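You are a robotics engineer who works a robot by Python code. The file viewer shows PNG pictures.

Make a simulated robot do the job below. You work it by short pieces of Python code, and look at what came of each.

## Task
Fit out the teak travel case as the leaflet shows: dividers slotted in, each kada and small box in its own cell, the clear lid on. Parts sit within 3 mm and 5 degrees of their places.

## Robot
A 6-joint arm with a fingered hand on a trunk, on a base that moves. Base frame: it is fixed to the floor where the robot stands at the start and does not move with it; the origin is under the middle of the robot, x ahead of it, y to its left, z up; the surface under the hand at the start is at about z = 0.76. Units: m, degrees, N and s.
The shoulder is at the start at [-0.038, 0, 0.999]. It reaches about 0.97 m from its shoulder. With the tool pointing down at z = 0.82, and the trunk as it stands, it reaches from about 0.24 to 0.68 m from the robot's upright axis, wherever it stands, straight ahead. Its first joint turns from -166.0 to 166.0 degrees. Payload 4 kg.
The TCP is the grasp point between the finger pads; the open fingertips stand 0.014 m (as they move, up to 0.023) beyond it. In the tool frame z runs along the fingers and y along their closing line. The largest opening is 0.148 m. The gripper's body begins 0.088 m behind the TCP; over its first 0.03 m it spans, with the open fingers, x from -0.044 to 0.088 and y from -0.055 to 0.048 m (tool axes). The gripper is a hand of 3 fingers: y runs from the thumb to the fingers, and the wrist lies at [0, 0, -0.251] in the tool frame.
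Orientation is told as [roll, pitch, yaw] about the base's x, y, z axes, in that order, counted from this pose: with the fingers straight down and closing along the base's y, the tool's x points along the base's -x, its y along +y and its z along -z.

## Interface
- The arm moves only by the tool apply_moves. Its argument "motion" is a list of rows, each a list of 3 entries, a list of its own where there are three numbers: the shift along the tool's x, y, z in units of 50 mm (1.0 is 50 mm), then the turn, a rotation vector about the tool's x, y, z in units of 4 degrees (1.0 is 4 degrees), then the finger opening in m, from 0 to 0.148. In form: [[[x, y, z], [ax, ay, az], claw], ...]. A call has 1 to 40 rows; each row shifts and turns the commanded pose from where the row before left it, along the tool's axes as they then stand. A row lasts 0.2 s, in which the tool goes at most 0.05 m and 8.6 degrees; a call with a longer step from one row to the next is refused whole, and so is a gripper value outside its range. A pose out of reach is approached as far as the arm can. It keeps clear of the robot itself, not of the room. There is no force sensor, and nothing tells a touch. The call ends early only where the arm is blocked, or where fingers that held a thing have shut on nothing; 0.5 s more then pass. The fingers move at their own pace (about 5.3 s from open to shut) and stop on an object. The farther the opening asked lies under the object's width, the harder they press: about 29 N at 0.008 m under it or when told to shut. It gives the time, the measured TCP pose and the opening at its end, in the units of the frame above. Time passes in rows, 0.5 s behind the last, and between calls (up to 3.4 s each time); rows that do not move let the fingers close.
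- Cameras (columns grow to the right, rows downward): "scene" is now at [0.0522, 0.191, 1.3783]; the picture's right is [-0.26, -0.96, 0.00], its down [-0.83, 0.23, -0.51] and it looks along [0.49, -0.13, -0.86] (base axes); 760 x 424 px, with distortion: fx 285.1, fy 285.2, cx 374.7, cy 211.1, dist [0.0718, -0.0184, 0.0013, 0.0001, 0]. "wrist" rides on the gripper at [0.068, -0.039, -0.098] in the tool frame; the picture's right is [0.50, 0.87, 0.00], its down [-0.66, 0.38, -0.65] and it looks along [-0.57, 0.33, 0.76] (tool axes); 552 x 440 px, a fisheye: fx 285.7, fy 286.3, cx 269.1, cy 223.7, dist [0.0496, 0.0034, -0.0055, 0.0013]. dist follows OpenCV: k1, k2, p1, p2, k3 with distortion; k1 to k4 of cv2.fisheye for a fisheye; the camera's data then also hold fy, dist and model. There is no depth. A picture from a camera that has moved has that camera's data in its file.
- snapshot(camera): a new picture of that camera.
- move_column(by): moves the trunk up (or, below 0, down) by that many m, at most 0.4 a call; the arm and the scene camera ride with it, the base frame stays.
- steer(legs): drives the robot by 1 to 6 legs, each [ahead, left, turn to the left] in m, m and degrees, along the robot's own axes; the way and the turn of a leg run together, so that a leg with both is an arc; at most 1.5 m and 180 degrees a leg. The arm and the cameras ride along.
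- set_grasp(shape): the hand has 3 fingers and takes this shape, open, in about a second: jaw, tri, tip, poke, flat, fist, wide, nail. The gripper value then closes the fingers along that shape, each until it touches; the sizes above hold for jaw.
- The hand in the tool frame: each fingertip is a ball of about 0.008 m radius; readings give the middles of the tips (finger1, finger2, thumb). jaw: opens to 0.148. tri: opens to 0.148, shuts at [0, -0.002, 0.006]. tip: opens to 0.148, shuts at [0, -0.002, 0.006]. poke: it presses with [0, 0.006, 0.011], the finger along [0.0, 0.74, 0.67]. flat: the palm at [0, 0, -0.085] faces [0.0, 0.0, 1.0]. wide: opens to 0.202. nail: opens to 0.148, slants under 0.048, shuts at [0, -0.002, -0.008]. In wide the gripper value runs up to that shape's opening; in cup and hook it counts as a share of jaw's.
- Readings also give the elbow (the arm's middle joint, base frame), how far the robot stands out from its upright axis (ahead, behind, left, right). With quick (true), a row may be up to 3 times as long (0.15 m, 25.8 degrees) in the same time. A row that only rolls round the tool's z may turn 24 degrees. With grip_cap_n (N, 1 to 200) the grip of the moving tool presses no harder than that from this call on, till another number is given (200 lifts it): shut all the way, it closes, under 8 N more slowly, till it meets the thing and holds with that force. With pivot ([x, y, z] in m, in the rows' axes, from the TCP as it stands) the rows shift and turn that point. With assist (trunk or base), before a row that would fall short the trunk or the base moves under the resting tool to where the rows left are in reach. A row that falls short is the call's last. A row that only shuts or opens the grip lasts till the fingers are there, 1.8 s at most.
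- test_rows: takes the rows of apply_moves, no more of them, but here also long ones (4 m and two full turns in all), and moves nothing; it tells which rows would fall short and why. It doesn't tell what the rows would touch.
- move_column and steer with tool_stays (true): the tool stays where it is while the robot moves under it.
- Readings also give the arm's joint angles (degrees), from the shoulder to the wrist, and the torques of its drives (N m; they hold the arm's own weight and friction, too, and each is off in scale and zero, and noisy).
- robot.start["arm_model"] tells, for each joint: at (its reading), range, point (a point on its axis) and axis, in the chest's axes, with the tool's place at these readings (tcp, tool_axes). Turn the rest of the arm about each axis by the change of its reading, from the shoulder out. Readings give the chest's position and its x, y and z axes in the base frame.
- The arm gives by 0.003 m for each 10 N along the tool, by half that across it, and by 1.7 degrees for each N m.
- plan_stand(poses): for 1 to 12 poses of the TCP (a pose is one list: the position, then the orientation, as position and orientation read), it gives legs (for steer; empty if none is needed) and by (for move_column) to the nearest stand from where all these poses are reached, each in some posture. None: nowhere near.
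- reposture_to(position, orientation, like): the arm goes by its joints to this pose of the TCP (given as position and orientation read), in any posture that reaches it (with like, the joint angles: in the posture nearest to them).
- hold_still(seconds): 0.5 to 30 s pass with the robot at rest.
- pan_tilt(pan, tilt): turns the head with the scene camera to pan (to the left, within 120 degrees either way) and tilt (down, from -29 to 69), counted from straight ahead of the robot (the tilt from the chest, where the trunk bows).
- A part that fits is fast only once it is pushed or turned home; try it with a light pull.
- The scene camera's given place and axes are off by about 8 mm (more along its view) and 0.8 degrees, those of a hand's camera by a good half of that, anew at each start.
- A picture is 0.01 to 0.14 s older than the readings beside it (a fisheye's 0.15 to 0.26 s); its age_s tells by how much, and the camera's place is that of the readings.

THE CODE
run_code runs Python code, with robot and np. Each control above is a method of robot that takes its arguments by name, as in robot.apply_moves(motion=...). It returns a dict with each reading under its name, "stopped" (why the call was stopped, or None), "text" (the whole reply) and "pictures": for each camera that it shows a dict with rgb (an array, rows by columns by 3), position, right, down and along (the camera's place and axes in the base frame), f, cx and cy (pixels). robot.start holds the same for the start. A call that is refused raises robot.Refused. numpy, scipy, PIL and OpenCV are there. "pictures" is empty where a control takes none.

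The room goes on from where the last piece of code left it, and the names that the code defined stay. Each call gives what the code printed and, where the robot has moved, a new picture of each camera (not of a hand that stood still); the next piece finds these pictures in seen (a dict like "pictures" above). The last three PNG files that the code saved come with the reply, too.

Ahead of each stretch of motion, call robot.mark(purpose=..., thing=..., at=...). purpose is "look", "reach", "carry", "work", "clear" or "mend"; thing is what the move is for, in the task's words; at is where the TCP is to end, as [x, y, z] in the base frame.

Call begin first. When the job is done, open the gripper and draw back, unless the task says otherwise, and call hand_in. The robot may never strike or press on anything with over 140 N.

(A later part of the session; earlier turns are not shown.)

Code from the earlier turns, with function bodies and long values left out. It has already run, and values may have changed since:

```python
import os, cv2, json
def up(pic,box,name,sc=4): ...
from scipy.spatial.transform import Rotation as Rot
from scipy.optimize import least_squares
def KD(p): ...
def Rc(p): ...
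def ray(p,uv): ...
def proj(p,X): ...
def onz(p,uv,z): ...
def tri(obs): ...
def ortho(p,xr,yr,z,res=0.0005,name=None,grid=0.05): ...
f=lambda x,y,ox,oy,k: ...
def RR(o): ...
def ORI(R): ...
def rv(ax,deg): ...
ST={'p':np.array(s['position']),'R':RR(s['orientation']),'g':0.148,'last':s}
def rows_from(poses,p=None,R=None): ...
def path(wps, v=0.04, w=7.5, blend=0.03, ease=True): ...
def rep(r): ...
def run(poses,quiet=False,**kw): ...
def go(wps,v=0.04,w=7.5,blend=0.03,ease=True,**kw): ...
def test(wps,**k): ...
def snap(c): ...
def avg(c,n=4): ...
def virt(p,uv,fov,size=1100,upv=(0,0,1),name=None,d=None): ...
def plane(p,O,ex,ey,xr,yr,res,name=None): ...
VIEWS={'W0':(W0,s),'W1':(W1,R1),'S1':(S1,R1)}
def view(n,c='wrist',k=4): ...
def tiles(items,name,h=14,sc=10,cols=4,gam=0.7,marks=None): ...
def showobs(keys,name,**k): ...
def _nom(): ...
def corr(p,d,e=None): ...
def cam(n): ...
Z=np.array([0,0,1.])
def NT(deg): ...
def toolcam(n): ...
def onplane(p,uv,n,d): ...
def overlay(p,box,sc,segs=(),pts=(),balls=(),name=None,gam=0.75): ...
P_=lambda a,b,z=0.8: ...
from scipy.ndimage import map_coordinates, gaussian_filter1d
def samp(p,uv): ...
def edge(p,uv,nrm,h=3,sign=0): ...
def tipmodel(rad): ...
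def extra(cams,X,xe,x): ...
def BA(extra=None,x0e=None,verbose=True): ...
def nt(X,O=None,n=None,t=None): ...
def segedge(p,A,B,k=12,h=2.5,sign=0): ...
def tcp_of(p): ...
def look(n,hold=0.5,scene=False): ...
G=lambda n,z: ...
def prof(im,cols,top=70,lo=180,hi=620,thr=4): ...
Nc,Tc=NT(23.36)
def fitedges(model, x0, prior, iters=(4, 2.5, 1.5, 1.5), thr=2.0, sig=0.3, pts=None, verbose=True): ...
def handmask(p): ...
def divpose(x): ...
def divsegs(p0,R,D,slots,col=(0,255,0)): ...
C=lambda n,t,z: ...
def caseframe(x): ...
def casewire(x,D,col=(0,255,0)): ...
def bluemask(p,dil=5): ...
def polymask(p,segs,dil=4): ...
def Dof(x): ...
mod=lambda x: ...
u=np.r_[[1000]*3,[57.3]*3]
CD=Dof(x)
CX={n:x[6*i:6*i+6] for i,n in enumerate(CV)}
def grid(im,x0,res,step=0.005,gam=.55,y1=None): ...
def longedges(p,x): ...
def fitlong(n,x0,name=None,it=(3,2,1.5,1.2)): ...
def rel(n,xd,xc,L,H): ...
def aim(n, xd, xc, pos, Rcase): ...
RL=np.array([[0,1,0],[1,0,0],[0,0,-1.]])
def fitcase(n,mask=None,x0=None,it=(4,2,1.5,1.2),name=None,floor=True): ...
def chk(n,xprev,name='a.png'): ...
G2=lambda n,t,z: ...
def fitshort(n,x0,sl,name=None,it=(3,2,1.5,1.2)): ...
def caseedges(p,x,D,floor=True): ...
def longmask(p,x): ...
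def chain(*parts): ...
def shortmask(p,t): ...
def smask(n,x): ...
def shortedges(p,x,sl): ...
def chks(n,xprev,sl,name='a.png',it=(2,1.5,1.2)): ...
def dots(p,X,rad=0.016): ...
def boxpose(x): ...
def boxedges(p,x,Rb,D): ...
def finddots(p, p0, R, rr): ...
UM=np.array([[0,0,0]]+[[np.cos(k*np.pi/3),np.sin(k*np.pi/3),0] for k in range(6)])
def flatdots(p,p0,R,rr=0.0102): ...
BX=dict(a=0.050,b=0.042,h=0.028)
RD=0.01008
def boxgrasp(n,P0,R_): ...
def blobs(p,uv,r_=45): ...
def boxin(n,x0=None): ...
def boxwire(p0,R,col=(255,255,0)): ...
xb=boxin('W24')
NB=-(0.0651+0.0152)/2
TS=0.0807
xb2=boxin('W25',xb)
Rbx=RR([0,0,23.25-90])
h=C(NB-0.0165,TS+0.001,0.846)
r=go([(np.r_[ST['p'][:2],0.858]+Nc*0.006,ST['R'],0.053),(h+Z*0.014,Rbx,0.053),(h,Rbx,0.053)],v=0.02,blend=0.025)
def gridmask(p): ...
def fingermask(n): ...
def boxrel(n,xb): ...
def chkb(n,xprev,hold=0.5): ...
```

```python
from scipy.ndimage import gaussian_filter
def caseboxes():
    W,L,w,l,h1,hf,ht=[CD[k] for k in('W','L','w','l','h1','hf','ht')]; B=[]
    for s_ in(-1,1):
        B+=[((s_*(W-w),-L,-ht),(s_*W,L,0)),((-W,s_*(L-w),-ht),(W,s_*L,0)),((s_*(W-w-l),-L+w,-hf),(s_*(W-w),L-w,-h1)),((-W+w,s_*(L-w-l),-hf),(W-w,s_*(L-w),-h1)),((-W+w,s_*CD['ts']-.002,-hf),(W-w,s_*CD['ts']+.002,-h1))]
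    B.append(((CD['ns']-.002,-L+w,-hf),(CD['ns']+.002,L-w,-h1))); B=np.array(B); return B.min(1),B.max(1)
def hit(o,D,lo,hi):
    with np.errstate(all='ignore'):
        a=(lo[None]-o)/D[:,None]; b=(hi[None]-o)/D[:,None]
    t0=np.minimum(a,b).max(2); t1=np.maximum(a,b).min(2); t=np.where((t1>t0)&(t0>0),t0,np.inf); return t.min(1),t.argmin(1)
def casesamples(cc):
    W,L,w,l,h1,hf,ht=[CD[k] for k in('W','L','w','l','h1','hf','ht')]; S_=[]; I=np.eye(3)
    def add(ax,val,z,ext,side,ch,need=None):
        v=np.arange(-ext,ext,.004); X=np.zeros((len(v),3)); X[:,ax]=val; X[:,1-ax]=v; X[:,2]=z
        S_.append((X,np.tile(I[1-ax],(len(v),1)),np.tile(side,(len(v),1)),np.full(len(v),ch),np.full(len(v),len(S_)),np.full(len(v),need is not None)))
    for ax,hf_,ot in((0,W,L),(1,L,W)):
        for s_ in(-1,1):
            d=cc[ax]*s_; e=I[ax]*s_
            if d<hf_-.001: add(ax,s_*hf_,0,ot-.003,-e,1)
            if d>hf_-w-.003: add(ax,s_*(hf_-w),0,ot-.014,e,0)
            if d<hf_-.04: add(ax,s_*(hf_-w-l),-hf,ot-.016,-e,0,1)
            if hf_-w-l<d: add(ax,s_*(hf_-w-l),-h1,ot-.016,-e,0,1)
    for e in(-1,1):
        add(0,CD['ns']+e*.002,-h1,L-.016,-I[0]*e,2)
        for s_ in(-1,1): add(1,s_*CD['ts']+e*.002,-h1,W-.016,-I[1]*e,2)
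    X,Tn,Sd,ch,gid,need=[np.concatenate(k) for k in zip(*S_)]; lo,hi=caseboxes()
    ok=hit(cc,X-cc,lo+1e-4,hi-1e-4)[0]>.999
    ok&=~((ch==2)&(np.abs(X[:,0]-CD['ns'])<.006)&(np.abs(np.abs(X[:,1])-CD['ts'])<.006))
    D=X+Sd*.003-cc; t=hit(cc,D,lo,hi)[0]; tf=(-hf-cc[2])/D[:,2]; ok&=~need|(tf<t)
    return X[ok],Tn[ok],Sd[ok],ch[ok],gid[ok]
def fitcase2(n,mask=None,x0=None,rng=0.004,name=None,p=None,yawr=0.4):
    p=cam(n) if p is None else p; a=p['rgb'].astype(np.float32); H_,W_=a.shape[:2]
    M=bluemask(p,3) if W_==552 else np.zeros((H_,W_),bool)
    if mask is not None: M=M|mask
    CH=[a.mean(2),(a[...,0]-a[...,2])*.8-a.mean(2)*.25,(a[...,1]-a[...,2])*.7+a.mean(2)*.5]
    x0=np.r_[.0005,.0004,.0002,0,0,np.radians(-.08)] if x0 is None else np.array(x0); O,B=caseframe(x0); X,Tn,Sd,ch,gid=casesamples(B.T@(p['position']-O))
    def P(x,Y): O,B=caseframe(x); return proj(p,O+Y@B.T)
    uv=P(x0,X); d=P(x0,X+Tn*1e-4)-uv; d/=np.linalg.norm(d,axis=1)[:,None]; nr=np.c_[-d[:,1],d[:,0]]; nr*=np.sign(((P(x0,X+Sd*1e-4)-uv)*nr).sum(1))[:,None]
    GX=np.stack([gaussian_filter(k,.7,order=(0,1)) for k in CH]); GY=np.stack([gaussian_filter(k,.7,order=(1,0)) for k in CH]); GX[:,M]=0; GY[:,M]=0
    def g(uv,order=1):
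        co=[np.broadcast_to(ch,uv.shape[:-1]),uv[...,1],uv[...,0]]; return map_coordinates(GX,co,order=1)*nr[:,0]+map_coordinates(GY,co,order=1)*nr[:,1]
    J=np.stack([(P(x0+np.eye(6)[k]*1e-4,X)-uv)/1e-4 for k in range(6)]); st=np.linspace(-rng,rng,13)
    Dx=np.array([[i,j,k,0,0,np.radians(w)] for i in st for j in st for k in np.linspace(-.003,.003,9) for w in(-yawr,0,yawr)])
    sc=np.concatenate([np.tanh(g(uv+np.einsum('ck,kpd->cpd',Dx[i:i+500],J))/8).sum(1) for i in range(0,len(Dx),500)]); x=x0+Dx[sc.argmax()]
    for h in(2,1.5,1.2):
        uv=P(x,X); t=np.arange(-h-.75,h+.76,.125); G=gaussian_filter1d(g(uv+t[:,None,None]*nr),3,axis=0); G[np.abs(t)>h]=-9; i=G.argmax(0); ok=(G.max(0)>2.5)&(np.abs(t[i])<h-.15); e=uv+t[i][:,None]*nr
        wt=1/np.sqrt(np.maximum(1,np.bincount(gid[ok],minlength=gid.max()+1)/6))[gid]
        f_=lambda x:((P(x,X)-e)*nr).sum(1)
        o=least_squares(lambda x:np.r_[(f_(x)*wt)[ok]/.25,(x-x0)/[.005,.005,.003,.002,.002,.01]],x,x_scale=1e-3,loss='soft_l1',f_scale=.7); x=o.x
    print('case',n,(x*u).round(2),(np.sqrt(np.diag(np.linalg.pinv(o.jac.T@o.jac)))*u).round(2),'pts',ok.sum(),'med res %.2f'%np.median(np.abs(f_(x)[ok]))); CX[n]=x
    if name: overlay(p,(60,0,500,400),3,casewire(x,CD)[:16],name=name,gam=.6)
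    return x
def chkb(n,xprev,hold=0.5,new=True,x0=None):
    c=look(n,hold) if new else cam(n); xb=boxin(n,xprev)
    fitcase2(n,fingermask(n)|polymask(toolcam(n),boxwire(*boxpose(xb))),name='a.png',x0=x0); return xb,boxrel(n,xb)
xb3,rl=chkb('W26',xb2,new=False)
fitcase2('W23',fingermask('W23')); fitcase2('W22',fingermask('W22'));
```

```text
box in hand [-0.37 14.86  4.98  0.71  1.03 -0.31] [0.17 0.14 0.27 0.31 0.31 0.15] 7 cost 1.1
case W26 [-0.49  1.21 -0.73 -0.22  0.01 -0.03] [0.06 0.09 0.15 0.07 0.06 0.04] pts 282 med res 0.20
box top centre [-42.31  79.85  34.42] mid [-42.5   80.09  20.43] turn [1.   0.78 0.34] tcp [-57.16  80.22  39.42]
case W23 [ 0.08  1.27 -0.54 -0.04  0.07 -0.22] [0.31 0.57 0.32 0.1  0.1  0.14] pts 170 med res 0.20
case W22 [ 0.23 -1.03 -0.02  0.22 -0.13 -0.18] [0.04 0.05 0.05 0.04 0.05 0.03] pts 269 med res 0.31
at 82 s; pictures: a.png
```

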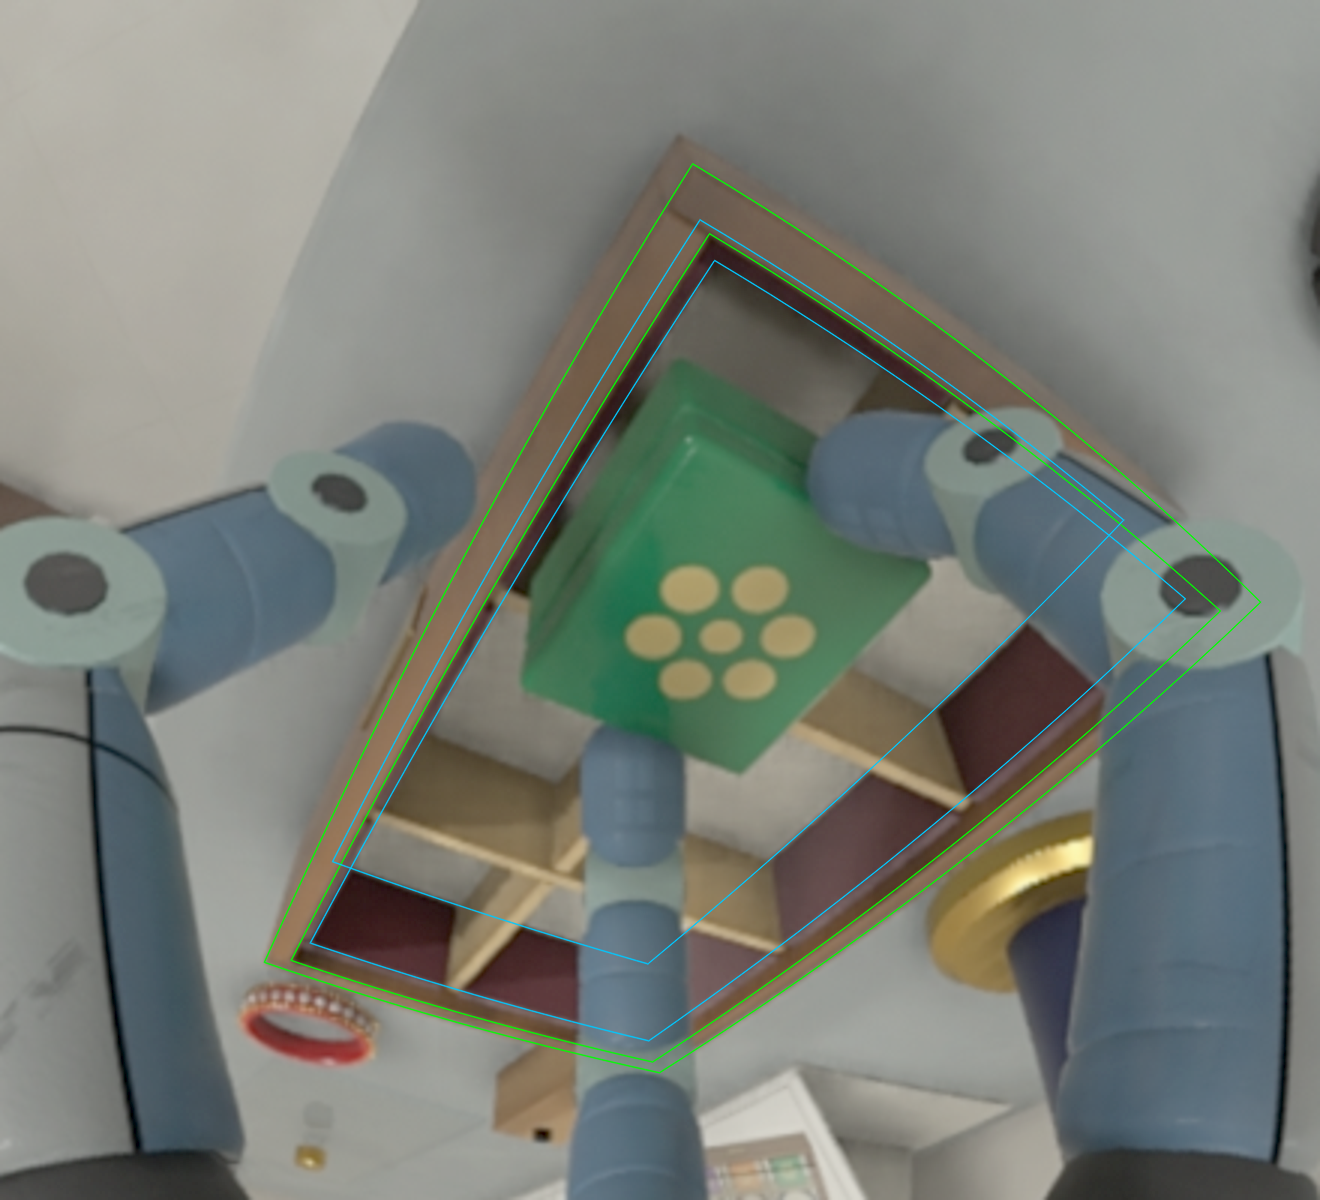

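```python
def boxdown(rl,tt,nb=-0.0420,ztcp=0.0075):
    top,M,tq=rl; mid=top+M[:,2]*.014; yaw=np.degrees(Rot.from_matrix(M@RL.T).as_rotvec())[2]
    return ST['p']+Nc*(nb-mid[0])+Tc*(tt-mid[1])+Z*(ztcp-tq[2]), rv(Z,-yaw if abs(yaw)>.6 else 0)@ST['R']
q,R=boxdown(rl,TS); print(q)
r=go([(q+Z*0.026,R,0.053),(q,R,0.053)],v=0.008,blend=0.002)
r=run([(q,R,0.0565),(q,R,0.060),(q,R,0.0635)])
xb4,rl4=chkb('W27',np.r_[0,0.017,0.019,0,0,0],hold=0)
```

```text
[ 0.4301 -0.0329  0.8141]
t 83.9 stopped None pos [0.4305, -0.0343, 0.8147] ori [-0.1, -0.3, -66.8] gap 0.0536
  cmd [ 0.4301 -0.0329  0.8141] [  0.     0.   -66.75] err mm [ 0.4 -1.4  0.6]
  tips [[0.0312, 0.0178, 0.0059], [-0.0311, 0.0176, 0.0057], [0.0002, -0.0344, 0.0059]] 
  q [4.2, 18.3, 0.0, 110.5, 0.8, 39.9, -28.0] tq [-0.19, -16.63, 0.75, -5.92, 0.1, 0.06, -0.13] base [-0.0005, 0.0036, -0.2] trunk [-0.148, 0.169]
t 85.4 stopped None pos [0.4306, -0.0343, 0.8148] ori [-0.1, -0.3, -66.8] gap 0.0628
  cmd [ 0.4301 -0.0329  0.8141] [  0.     0.   -66.75] err mm [ 0.5 -1.4  0.7]
  tips [[0.0308, 0.0206, 0.0054], [-0.0306, 0.0198, 0.0053], [-0.0003, -0.0388, 0.0057]] 
  q [4.2, 18.3, 0.0, 110.5, 0.8, 39.9, -28.0] tq [-0.45, -17.14, 0.79, -5.65, 0.12, -0.05, -0.09] base [-0.0005, 0.0036, -0.2] trunk [-0.148, 0.169]
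W27 tcp [ 0.43   -0.0329  0.8147] [ -0.04  -0.2  -66.76] err mm [-0.14 -0.03  0.63] rot err [-0.2  -0.04 -0.01] gap 0.0628 tips [[0.0308, 0.0206, 0.0054], [-0.0306, 0.0198, 0.0053], [-0.0003, -0.0388, 0.0057]]
box in hand [-0.46 17.62  3.69  0.01  1.04 -0.18] [0.21 0.18 0.33 0.34 0.33 0.18] 7 cost 2.0
case W27 [ 0.49  0.9  -0.33 -0.21 -0.17 -0.1 ] [0.07 0.12 0.12 0.06 0.06 0.05] pts 236 med res 0.29
box top centre [-39.29  80.84   3.78] mid [-39.35  81.09 -10.21] turn [1.05 0.22 0.15] tcp [-56.9   81.3    7.54]
at 85 s; pictures: scene, wrist, a.png
```

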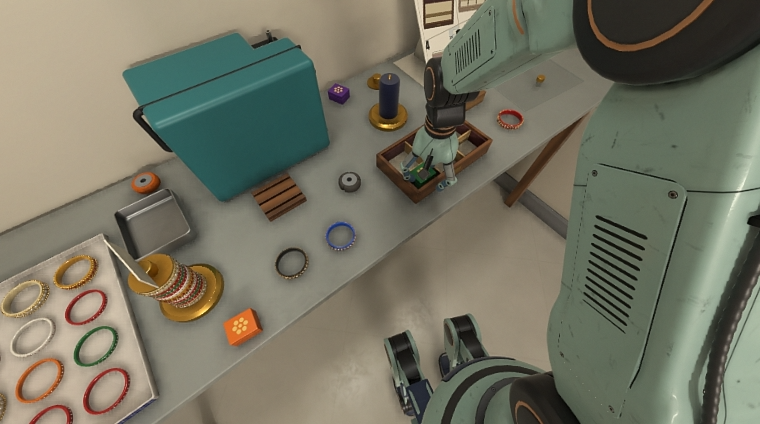

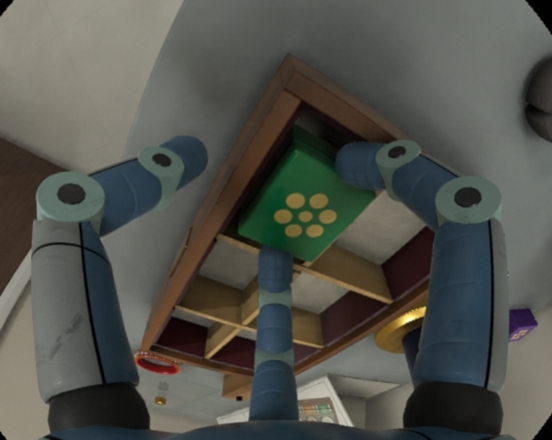

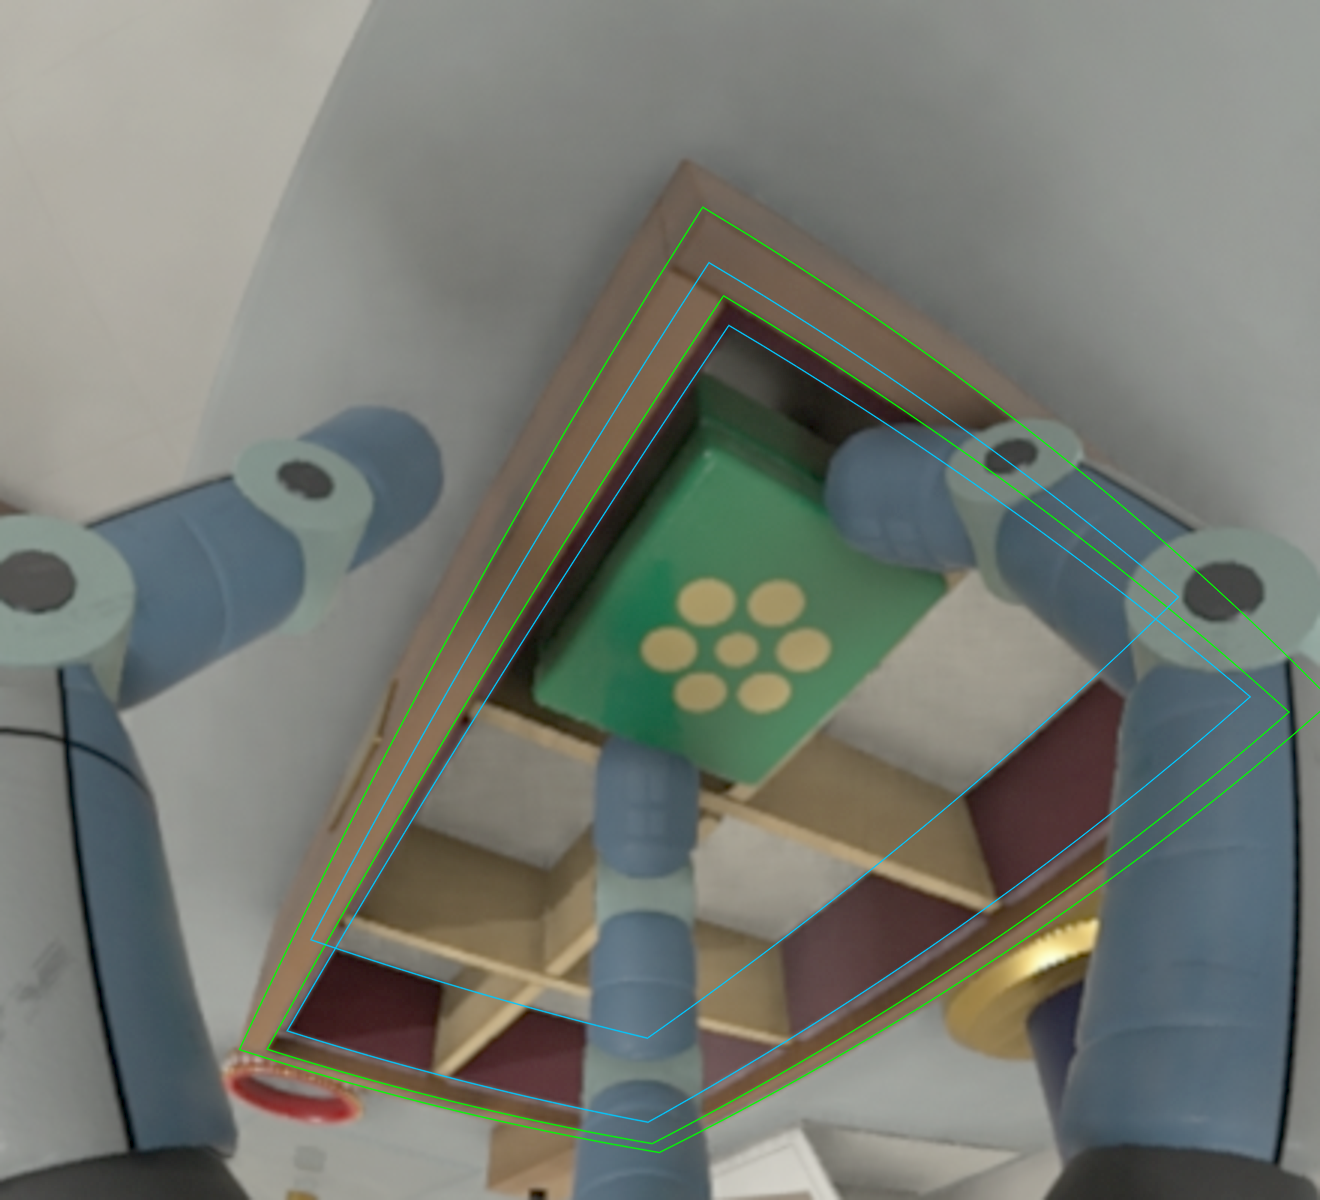

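```python
q=ST['p']-Nc*0.0012-Tc*0.0002
r=run([(q,R,0.0635),(q,R,0.0668)])
xb4,rl4=chkb('W28',xb4,hold=0)
overlay(toolcam('W28'),(150,105,420,300),4,boxwire(*boxpose(xb4)),balls=[(t,0.0085) for t in r['fingertips']],name='b.png');
```

```text
t 86.5 stopped None pos [0.4286, -0.0349, 0.814] ori [-0.1, -0.3, -66.8] gap 0.0641
  cmd [ 0.4291 -0.0335  0.8141] [  0.     0.   -66.75] err mm [-0.5 -1.4 -0.1]
  tips [[0.0331, 0.0201, 0.0058], [-0.0328, 0.0196, 0.0058], [0.0001, -0.0409, 0.0066]] 
  q [4.3, 18.2, 0.0, 110.7, 0.9, 39.8, -28.2] tq [0.0, -16.91, 0.83, -5.78, 0.18, 0.02, -0.14] base [-0.0005, 0.0036, -0.2] trunk [-0.148, 0.169]
W28 tcp [ 0.4297 -0.0337  0.8139] [ -0.09  -0.15 -66.76] err mm [ 0.58 -0.12 -0.16] rot err [-0.17  0.02 -0.01] gap 0.0641 tips [[0.0331, 0.0201, 0.0058], [-0.0328, 0.0196, 0.0058], [0.0001, -0.0409, 0.0066]]
box in hand [-0.53 17.57  4.55 -0.91  0.65 -0.1 ] [0.17 0.15 0.27 0.32 0.32 0.16] 7 cost 1.2
case W28 [ 1.06  0.95 -0.77 -0.15 -0.07 -0.17] [0.09 0.24 0.2  0.07 0.07 0.06] pts 229 med res 0.21
box top centre [-40.61  80.11   2.41] mid [-40.42  80.27 -11.59] turn [ 0.66 -0.75  0.16] tcp [-58.16  80.62   7.01]
at 87 s; pictures: scene, wrist, a.png, b.png
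```

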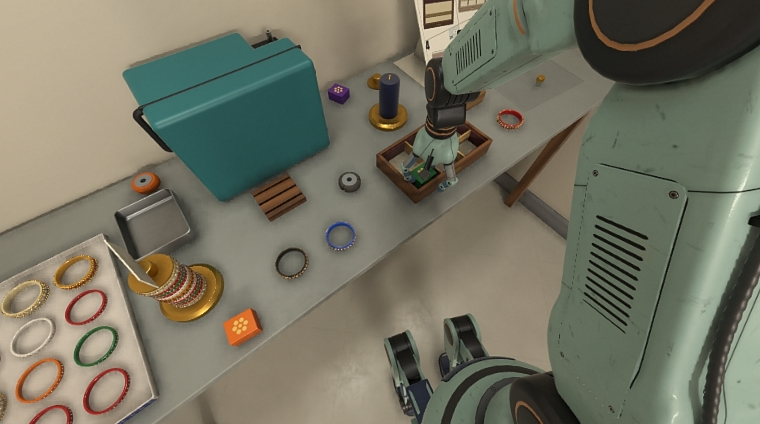

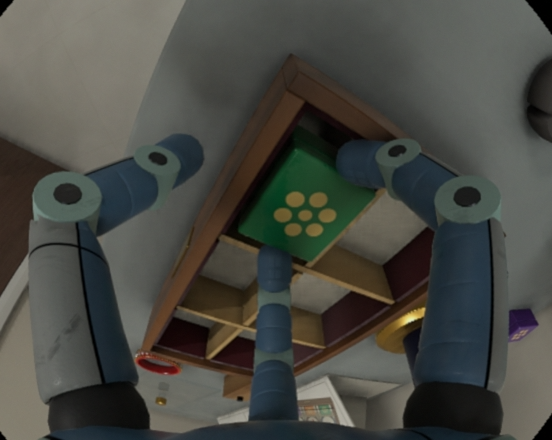

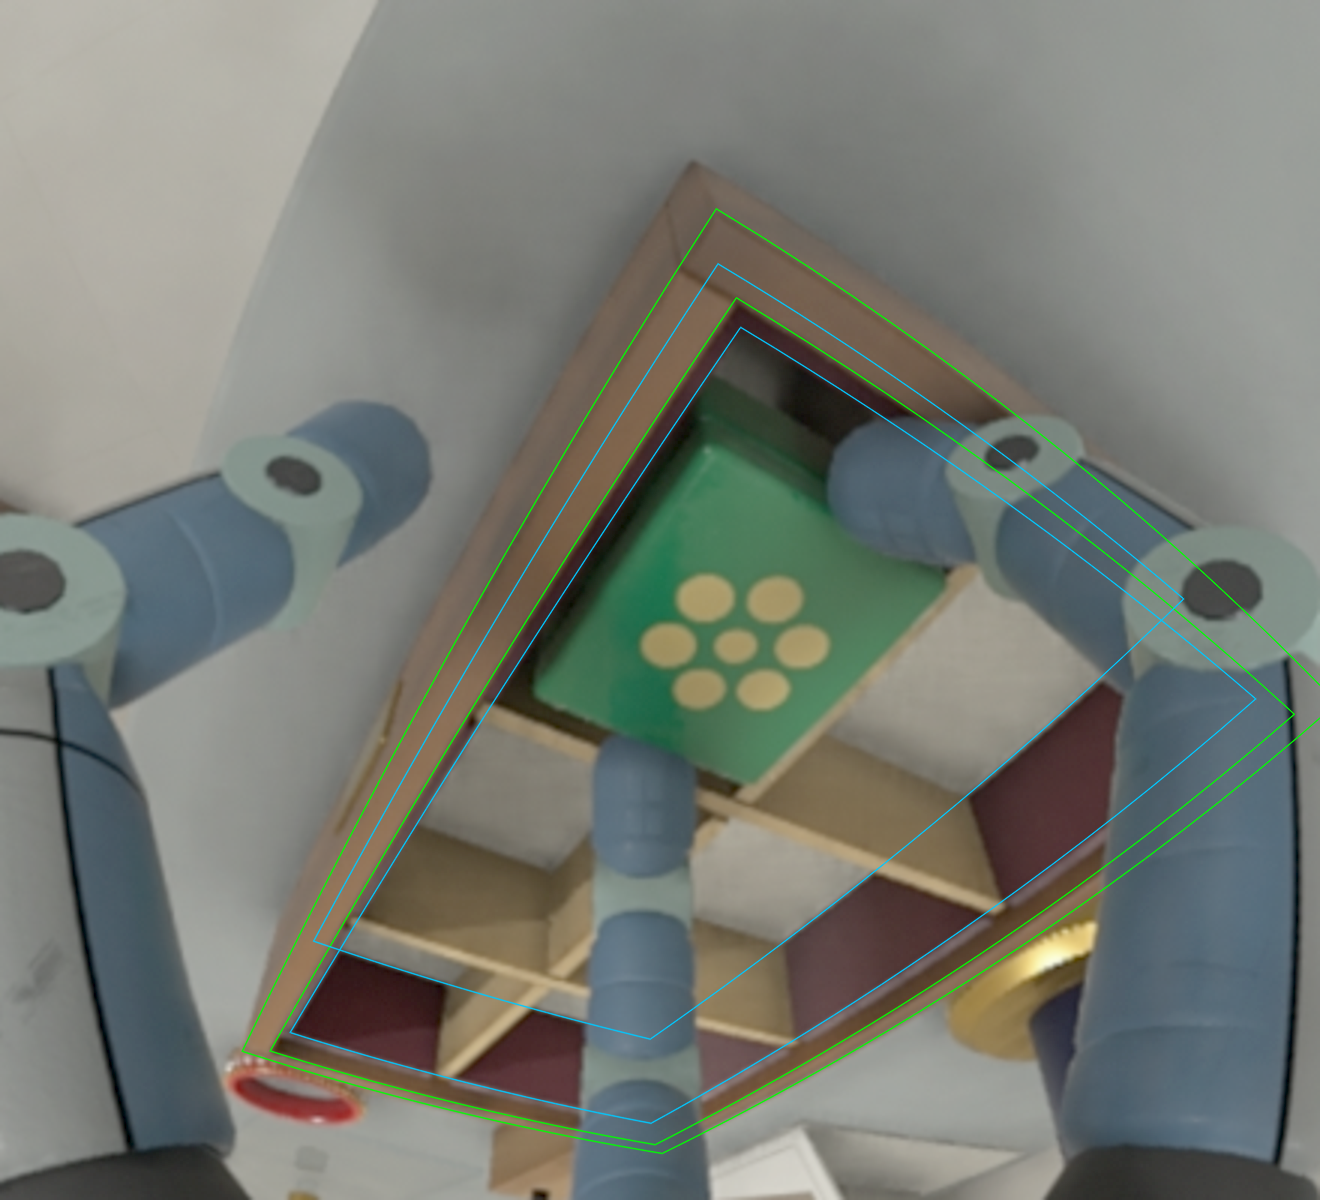

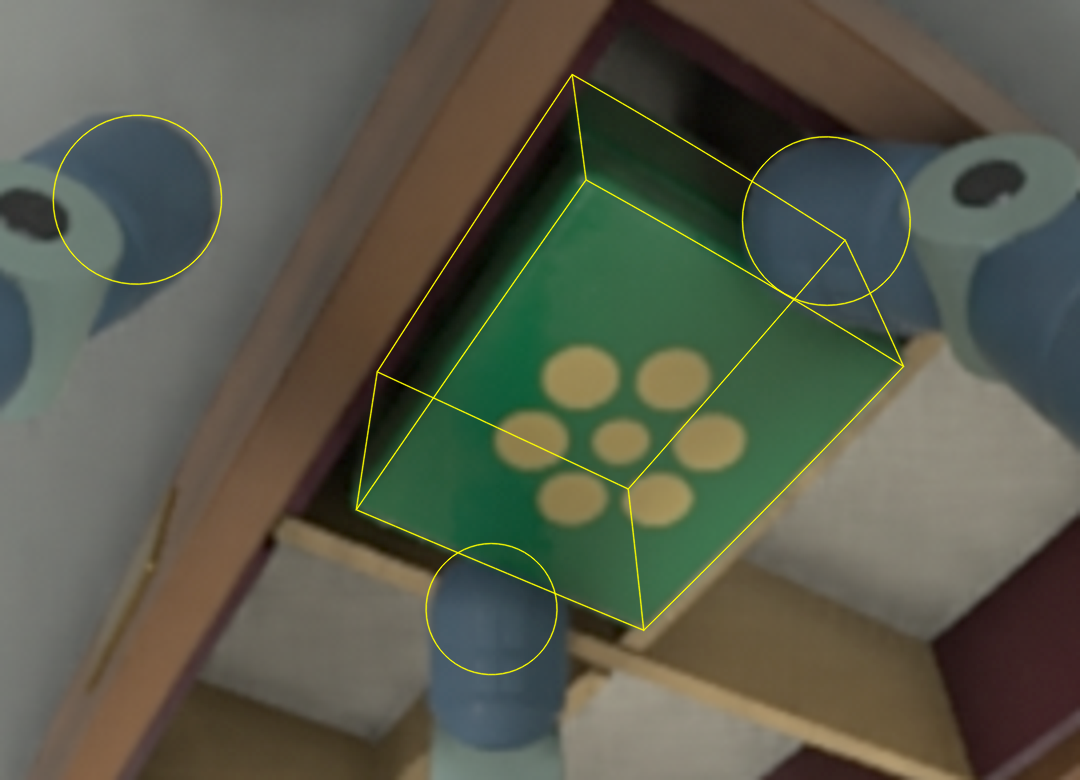

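```python
c=look('W29',0.5)
try: xb4,rl4=chkb('W29',xb4,new=False)
except Exception as e: print(e)
```

```text
W29 tcp [ 0.4298 -0.0338  0.814 ] [ -0.07  -0.15 -66.78] err mm [ 0.69 -0.23 -0.05] rot err [-0.16  0.01 -0.03] gap 0.0651 tips [[0.0334, 0.02, 0.0065], [-0.0346, 0.0208, 0.0052], [0.0001, -0.0409, 0.0066]]
box in hand [-0.71 17.78  5.01 -1.83  0.84 -0.36] [0.18 0.16 0.29 0.33 0.33 0.17] 7 cost 1.6
case W29 [ 0.98  0.75 -0.29  0.09  0.   -0.24] [0.06 0.1  0.11 0.06 0.05 0.05] pts 231 med res 0.19
box top centre [-40.35  79.94   1.2 ] mid [-39.92  80.09 -12.79] turn [ 0.6  -1.76  0.47] tcp [-58.12  80.64   6.23]
at 87 s; pictures: scene, wrist, a.png
```

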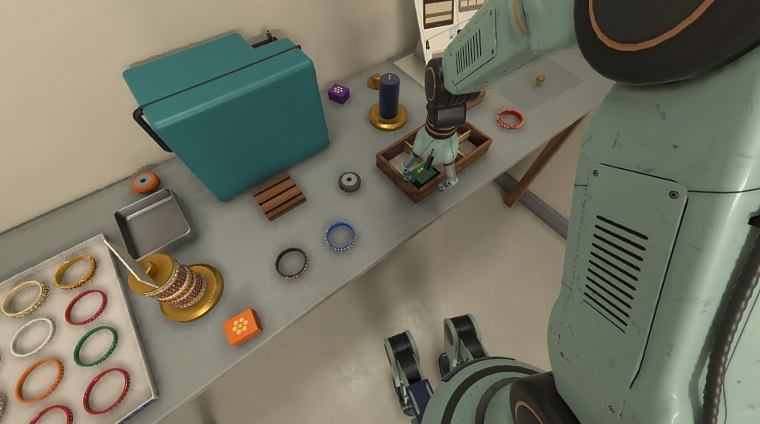

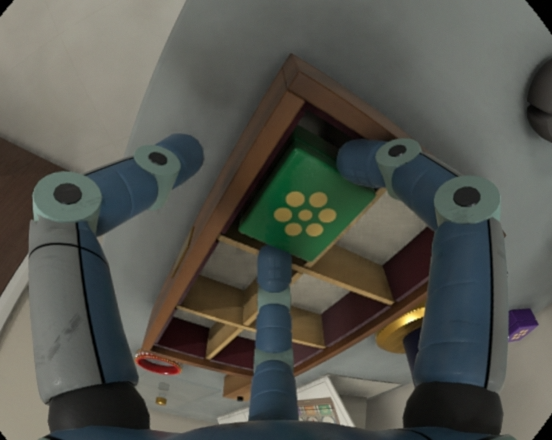

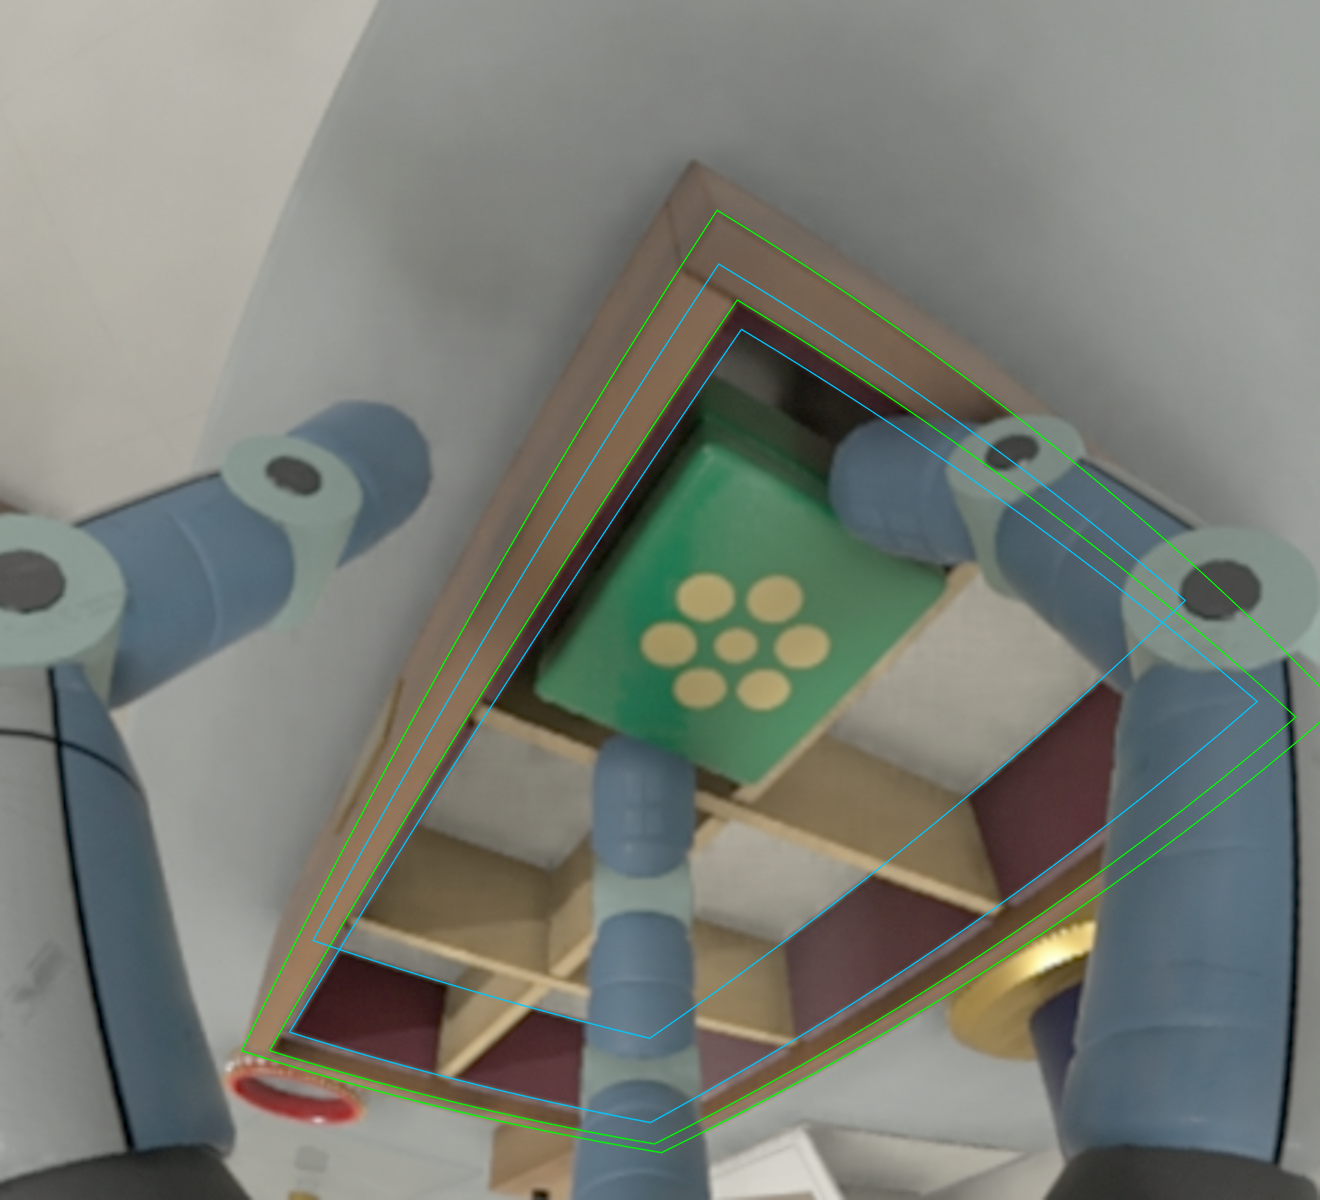

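```python
q=ST['p']+Z*0.002
r=run([(q-Z*0.001,R,0.0668),(q,R,0.0668)])
c=look('W30',0.5)
try: xb4,rl4=chkb('W30',np.r_[0,0.018,0.02,0,0,0],new=False)
except Exception as e: print(e)
```

```text
t 88.0 stopped None pos [0.4293, -0.0357, 0.8158] ori [-0.1, -0.2, -66.9] gap 0.0669
  cmd [ 0.4291 -0.0335  0.8161] [  0.     0.   -66.75] err mm [ 0.2 -2.2 -0.3]
  tips [[0.0353, 0.0193, 0.0046], [-0.0349, 0.021, 0.0062], [0.0001, -0.0409, 0.0066]] 
  q [4.4, 18.0, 0.0, 110.6, 0.9, 40.1, -28.2] tq [-0.74, -16.83, 1.02, -5.22, 0.31, 0.11, -0.15] base [-0.0005, 0.0036, -0.2] trunk [-0.148, 0.169]
W30 tcp [ 0.4295 -0.0355  0.8161] [ -0.07  -0.13 -66.8 ] err mm [ 0.36 -1.93  0.03] rot err [-0.15  0.01 -0.05] gap 0.0671 tips [[0.0348, 0.0203, 0.0059], [-0.0349, 0.021, 0.0062], [0.0001, -0.0409, 0.0066]]
box in hand [-0.13 20.54 18.99  0.21  0.23 -0.06] [0.2  0.19 0.38 0.38 0.37 0.18] 7 cost 1.3
case W30 [ 0.09 -0.04 -0.52  0.05  0.03 -0.24] [0.07 0.1  0.1  0.05 0.05 0.05] pts 257 med res 0.17
box top centre [-37.69  79.83 -10.45] mid [-37.75  79.84 -24.45] turn [0.05 0.25 0.14] tcp [-58.22  79.99   8.56]
at 88 s; pictures: scene, wrist, a.png
```

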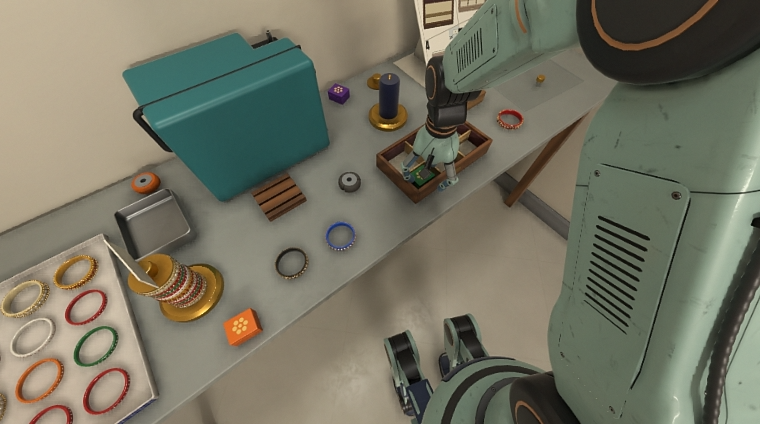

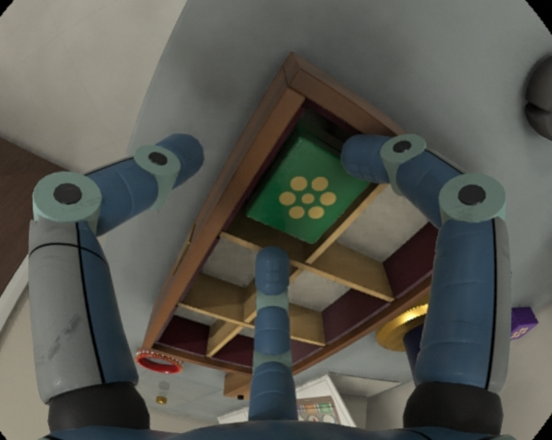

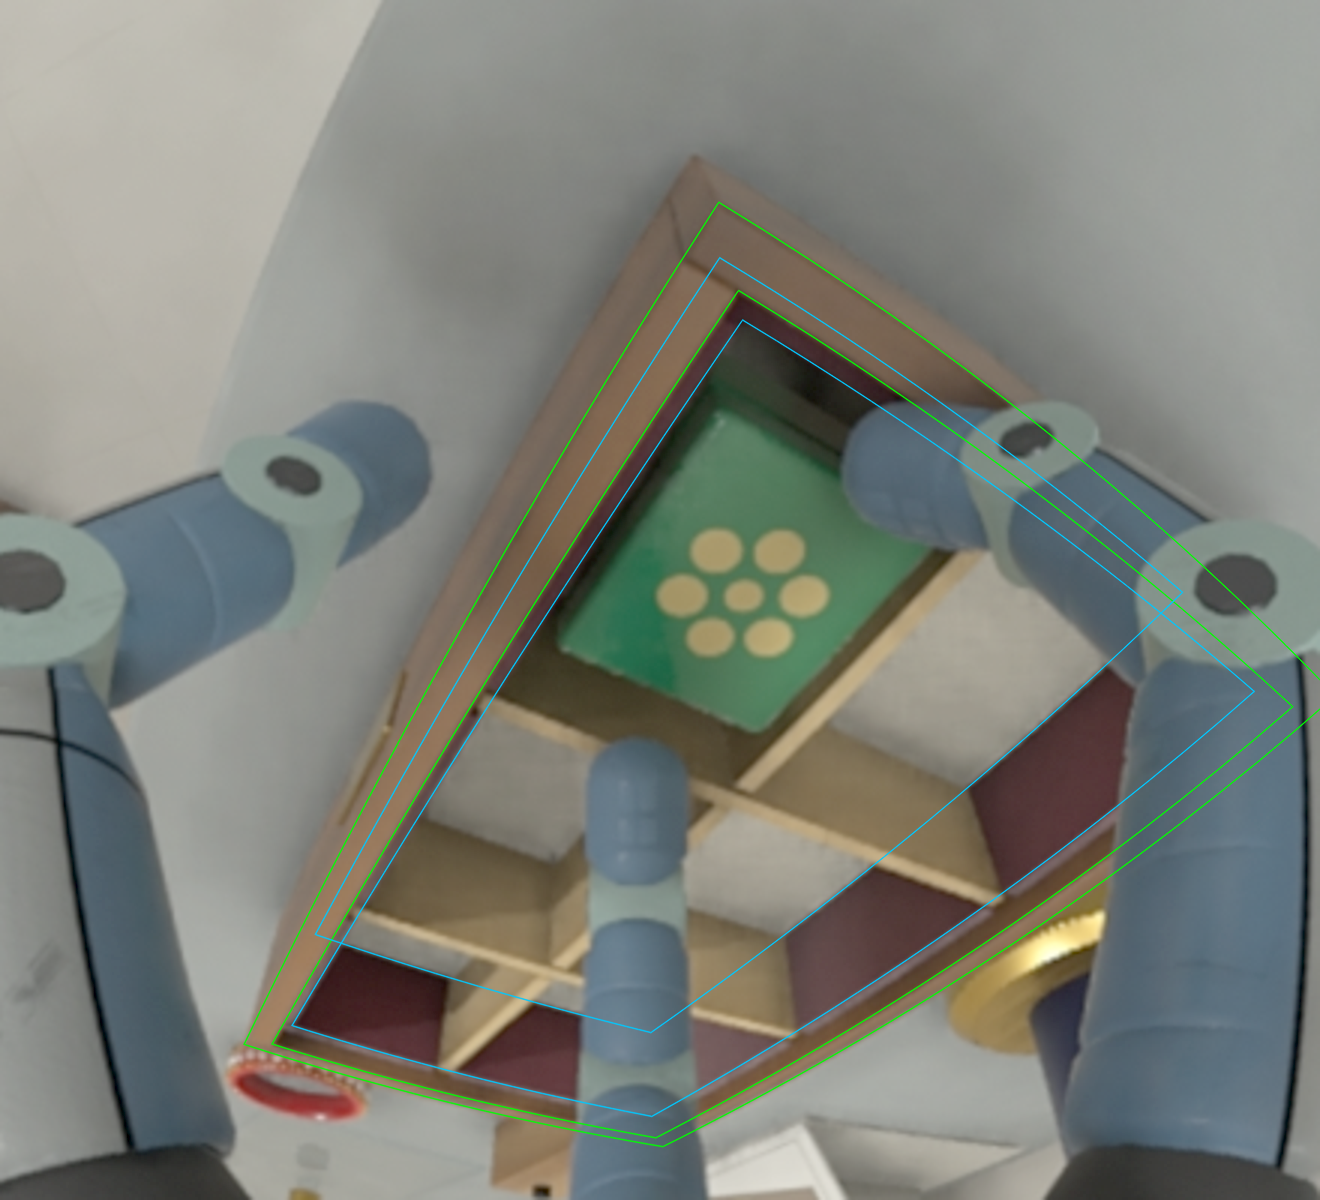

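```python
top,M,tq=rl4; p0=ST['p'].copy(); R=ST['R']
D_=lambda n,t,z: p0+Nc*(n-tq[0])+Tc*(t-tq[1])+Z*(z-tq[2])
robot.mark(purpose='mend',thing='green box',at=D_(-0.038,0.0808,0.0025).tolist())
r=run(chain(([(p0+Z*0.011,R,0.0668)],dict(v=0.011,ease=False)),([(D_(-0.05,0.080,0.021),R,0.016),(D_(-0.035,0.0798,0.020),R,0.016)],dict(v=0.003,ease=False)),([(D_(-0.035,0.0798,0.012),R,0.016)],dict(v=0.003))))
assert r['finger_gap']<0.02
r=go([(D_(-0.035,0.0798,0.0025),R,0.016)],v=0.004)
c=look('W31',0.5); fitcase2('W31',fingermask('W31'))
def boxat(n,top,yaw=0):
    O,B=caseframe(CX[n]); return O+B@np.array(top),B@rv(Z,yaw)@RL
def tcpin(n): O,B=caseframe(CX[n]); return B.T@(tcp_of(VIEWS[n][0])[0]-O)
print(tcpin('W31')*1000)
overlay(c,(170,100,370,290),5,boxwire(*boxat('W31',top))[0:8:2],name='a.png');
```

```text
t 91.4 stopped None pos [0.451, -0.025, 0.8201] ori [-0.1, -0.3, -66.8] gap 0.0158
  cmd [ 0.4505 -0.0245  0.8195] [  0.     0.   -66.75] err mm [ 0.5 -0.5  0.6]
  tips [[0.0142, 0.0077, 0.0064], [-0.0138, 0.0085, 0.0051], [0.0, -0.0166, 0.0062]] 
  q [2.9, 19.9, 0.0, 106.1, 0.4, 42.6, -26.5] tq [-0.17, -17.76, 0.83, -5.54, 0.11, -0.09, -0.09] base [-0.0005, 0.0036, -0.2] trunk [-0.148, 0.169]
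t 92.5 stopped None pos [0.4501, -0.0264, 0.8128] ori [-0.1, -0.3, -66.8] gap 0.0161
  cmd [ 0.4505 -0.0245  0.81  ] [  0.     0.   -66.75] err mm [-0.4 -1.9  2.8]
  tips [[0.0142, 0.0077, 0.0064], [-0.0138, 0.0085, 0.0051], [0.0, -0.0166, 0.0062]] 
  q [3.0, 20.7, 0.0, 106.3, 0.5, 41.6, -26.6] tq [0.24, -15.13, 1.07, -5.02, 0.22, -0.29, -0.14] base [-0.0005, 0.0036, -0.2] trunk [-0.148, 0.169]
W31 tcp [ 0.4509 -0.0251  0.8128] [ -0.06  -0.3  -66.75] err mm [ 0.34 -0.57  2.8 ] rot err [-0.3  -0.06 -0.  ] gap 0.0161 tips [[0.0142, 0.0077, 0.0064], [-0.0138, 0.0085, 0.0051], [0.0, -0.0166, 0.0062]]
case W31 [ 1.36  0.69 -0.17 -0.34 -0.07 -0.08] [0.05 0.07 0.09 0.06 0.06 0.03] pts 218 med res 0.21
[-35.5063  80.4872   5.5567]
at 93 s; pictures: scene, wrist, a.png
```

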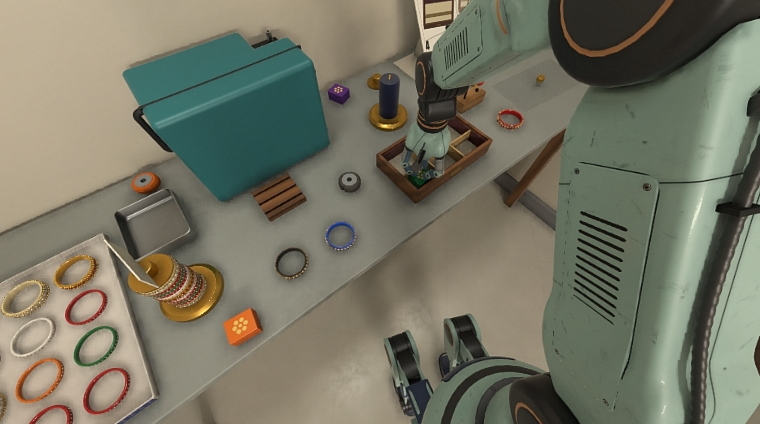

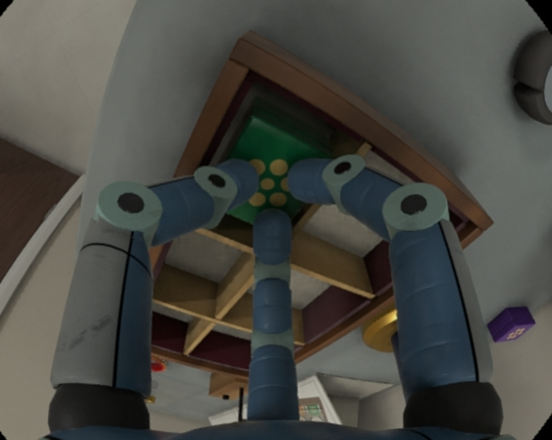

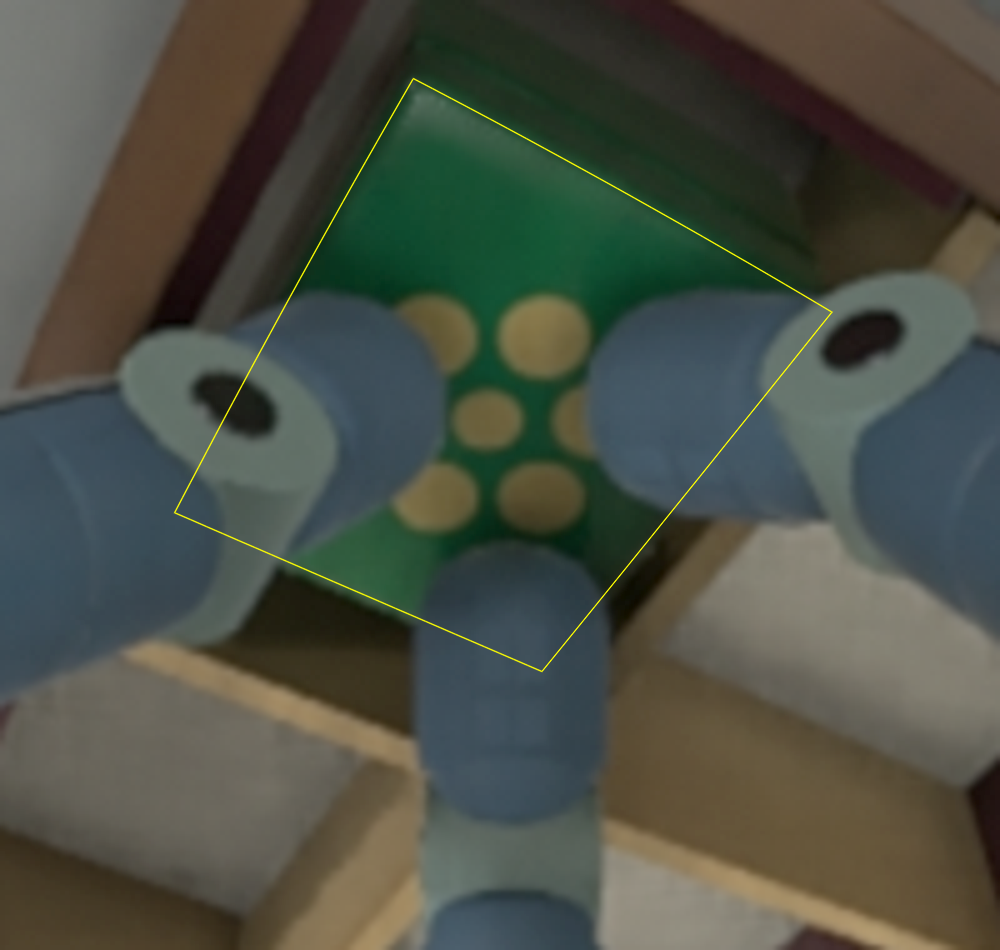

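```python
def dotat(n,guess,z=-0.010):
    c=cam(n); O,B=caseframe(CX[n]); uv=proj(c,O+B@np.r_[guess[:2],z])[0]; Bl=blobs(c,uv,8); uv=Bl[np.linalg.norm(Bl-uv,axis=1).argmin()]
    t=np.linspace(0,2*np.pi,24,endpoint=False); P0=onplane(c,uv,B[:,2],(O+B[:,2]*z)@B[:,2])[0]
    D=[d for d in finddots(c,P0,B@RL,RD) if d[0]==0]
    if D: uv=D[0][1]
    return B.T@(onplane(c,uv,B[:,2],(O+B[:,2]*z)@B[:,2])[0]-O)
b0=dotat('W31',top); print(b0*1000,dotat('W30',top)*1000)
d=Nc*(-0.0403-b0[0])+Tc*(TS-b0[1]); d*=1+0.0006/np.linalg.norm(d); print(d)
r=go([(ST['p']+d+Z*0.0007,R,0.016)],v=0.0012)
c=look('W32',0.5); fitcase2('W32',fingermask('W32')); print(tcpin('W32')*1000, dotat('W32',[-0.0395,TS])*1000)
overlay(c,(170,100,370,290),5,boxwire(*boxat('W32',(-0.0403,TS,-0.010)))[0:8:2],name='a.png');
```

```text
[-37.4641  79.734  -10.    ] [-37.9062  80.0992 -10.    ]
[-0.0036 -0.0003  0.    ]
t 94.5 stopped None pos [0.4484, -0.027, 0.8122] ori [0.1, -0.1, -66.8] gap 0.0167
  cmd [ 0.4469 -0.0248  0.8107] [  0.     0.   -66.75] err mm [ 1.5 -2.2  1.5]
  tips [[0.0131, 0.0086, 0.0066], [-0.0138, 0.0085, 0.0051], [0.0, -0.0166, 0.0062]] 
  q [3.1, 20.3, 0.0, 107.1, 0.8, 41.1, -26.9] tq [0.49, -14.75, 0.99, -3.59, -0.15, 0.32, -0.13] base [-0.0005, 0.0036, -0.2] trunk [-0.148, 0.169]
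W32 tcp [ 0.4463 -0.0256  0.8139] [  0.04  -0.22 -66.77] err mm [-0.59 -0.8   3.17] rot err [-0.19 -0.12 -0.02] gap 0.0159 tips [[0.0125, 0.0077, 0.0061], [-0.0138, 0.0085, 0.0051], [0.0, -0.0145, 0.006]]
case W32 [-0.62  0.83  0.78 -0.3   0.   -0.04] [0.05 0.07 0.09 0.05 0.05 0.03] pts 217 med res 0.19
[-37.8273  81.6915   5.5683] [-38.1247  79.6587 -10.    ]
at 95 s; pictures: scene, wrist, a.png
```

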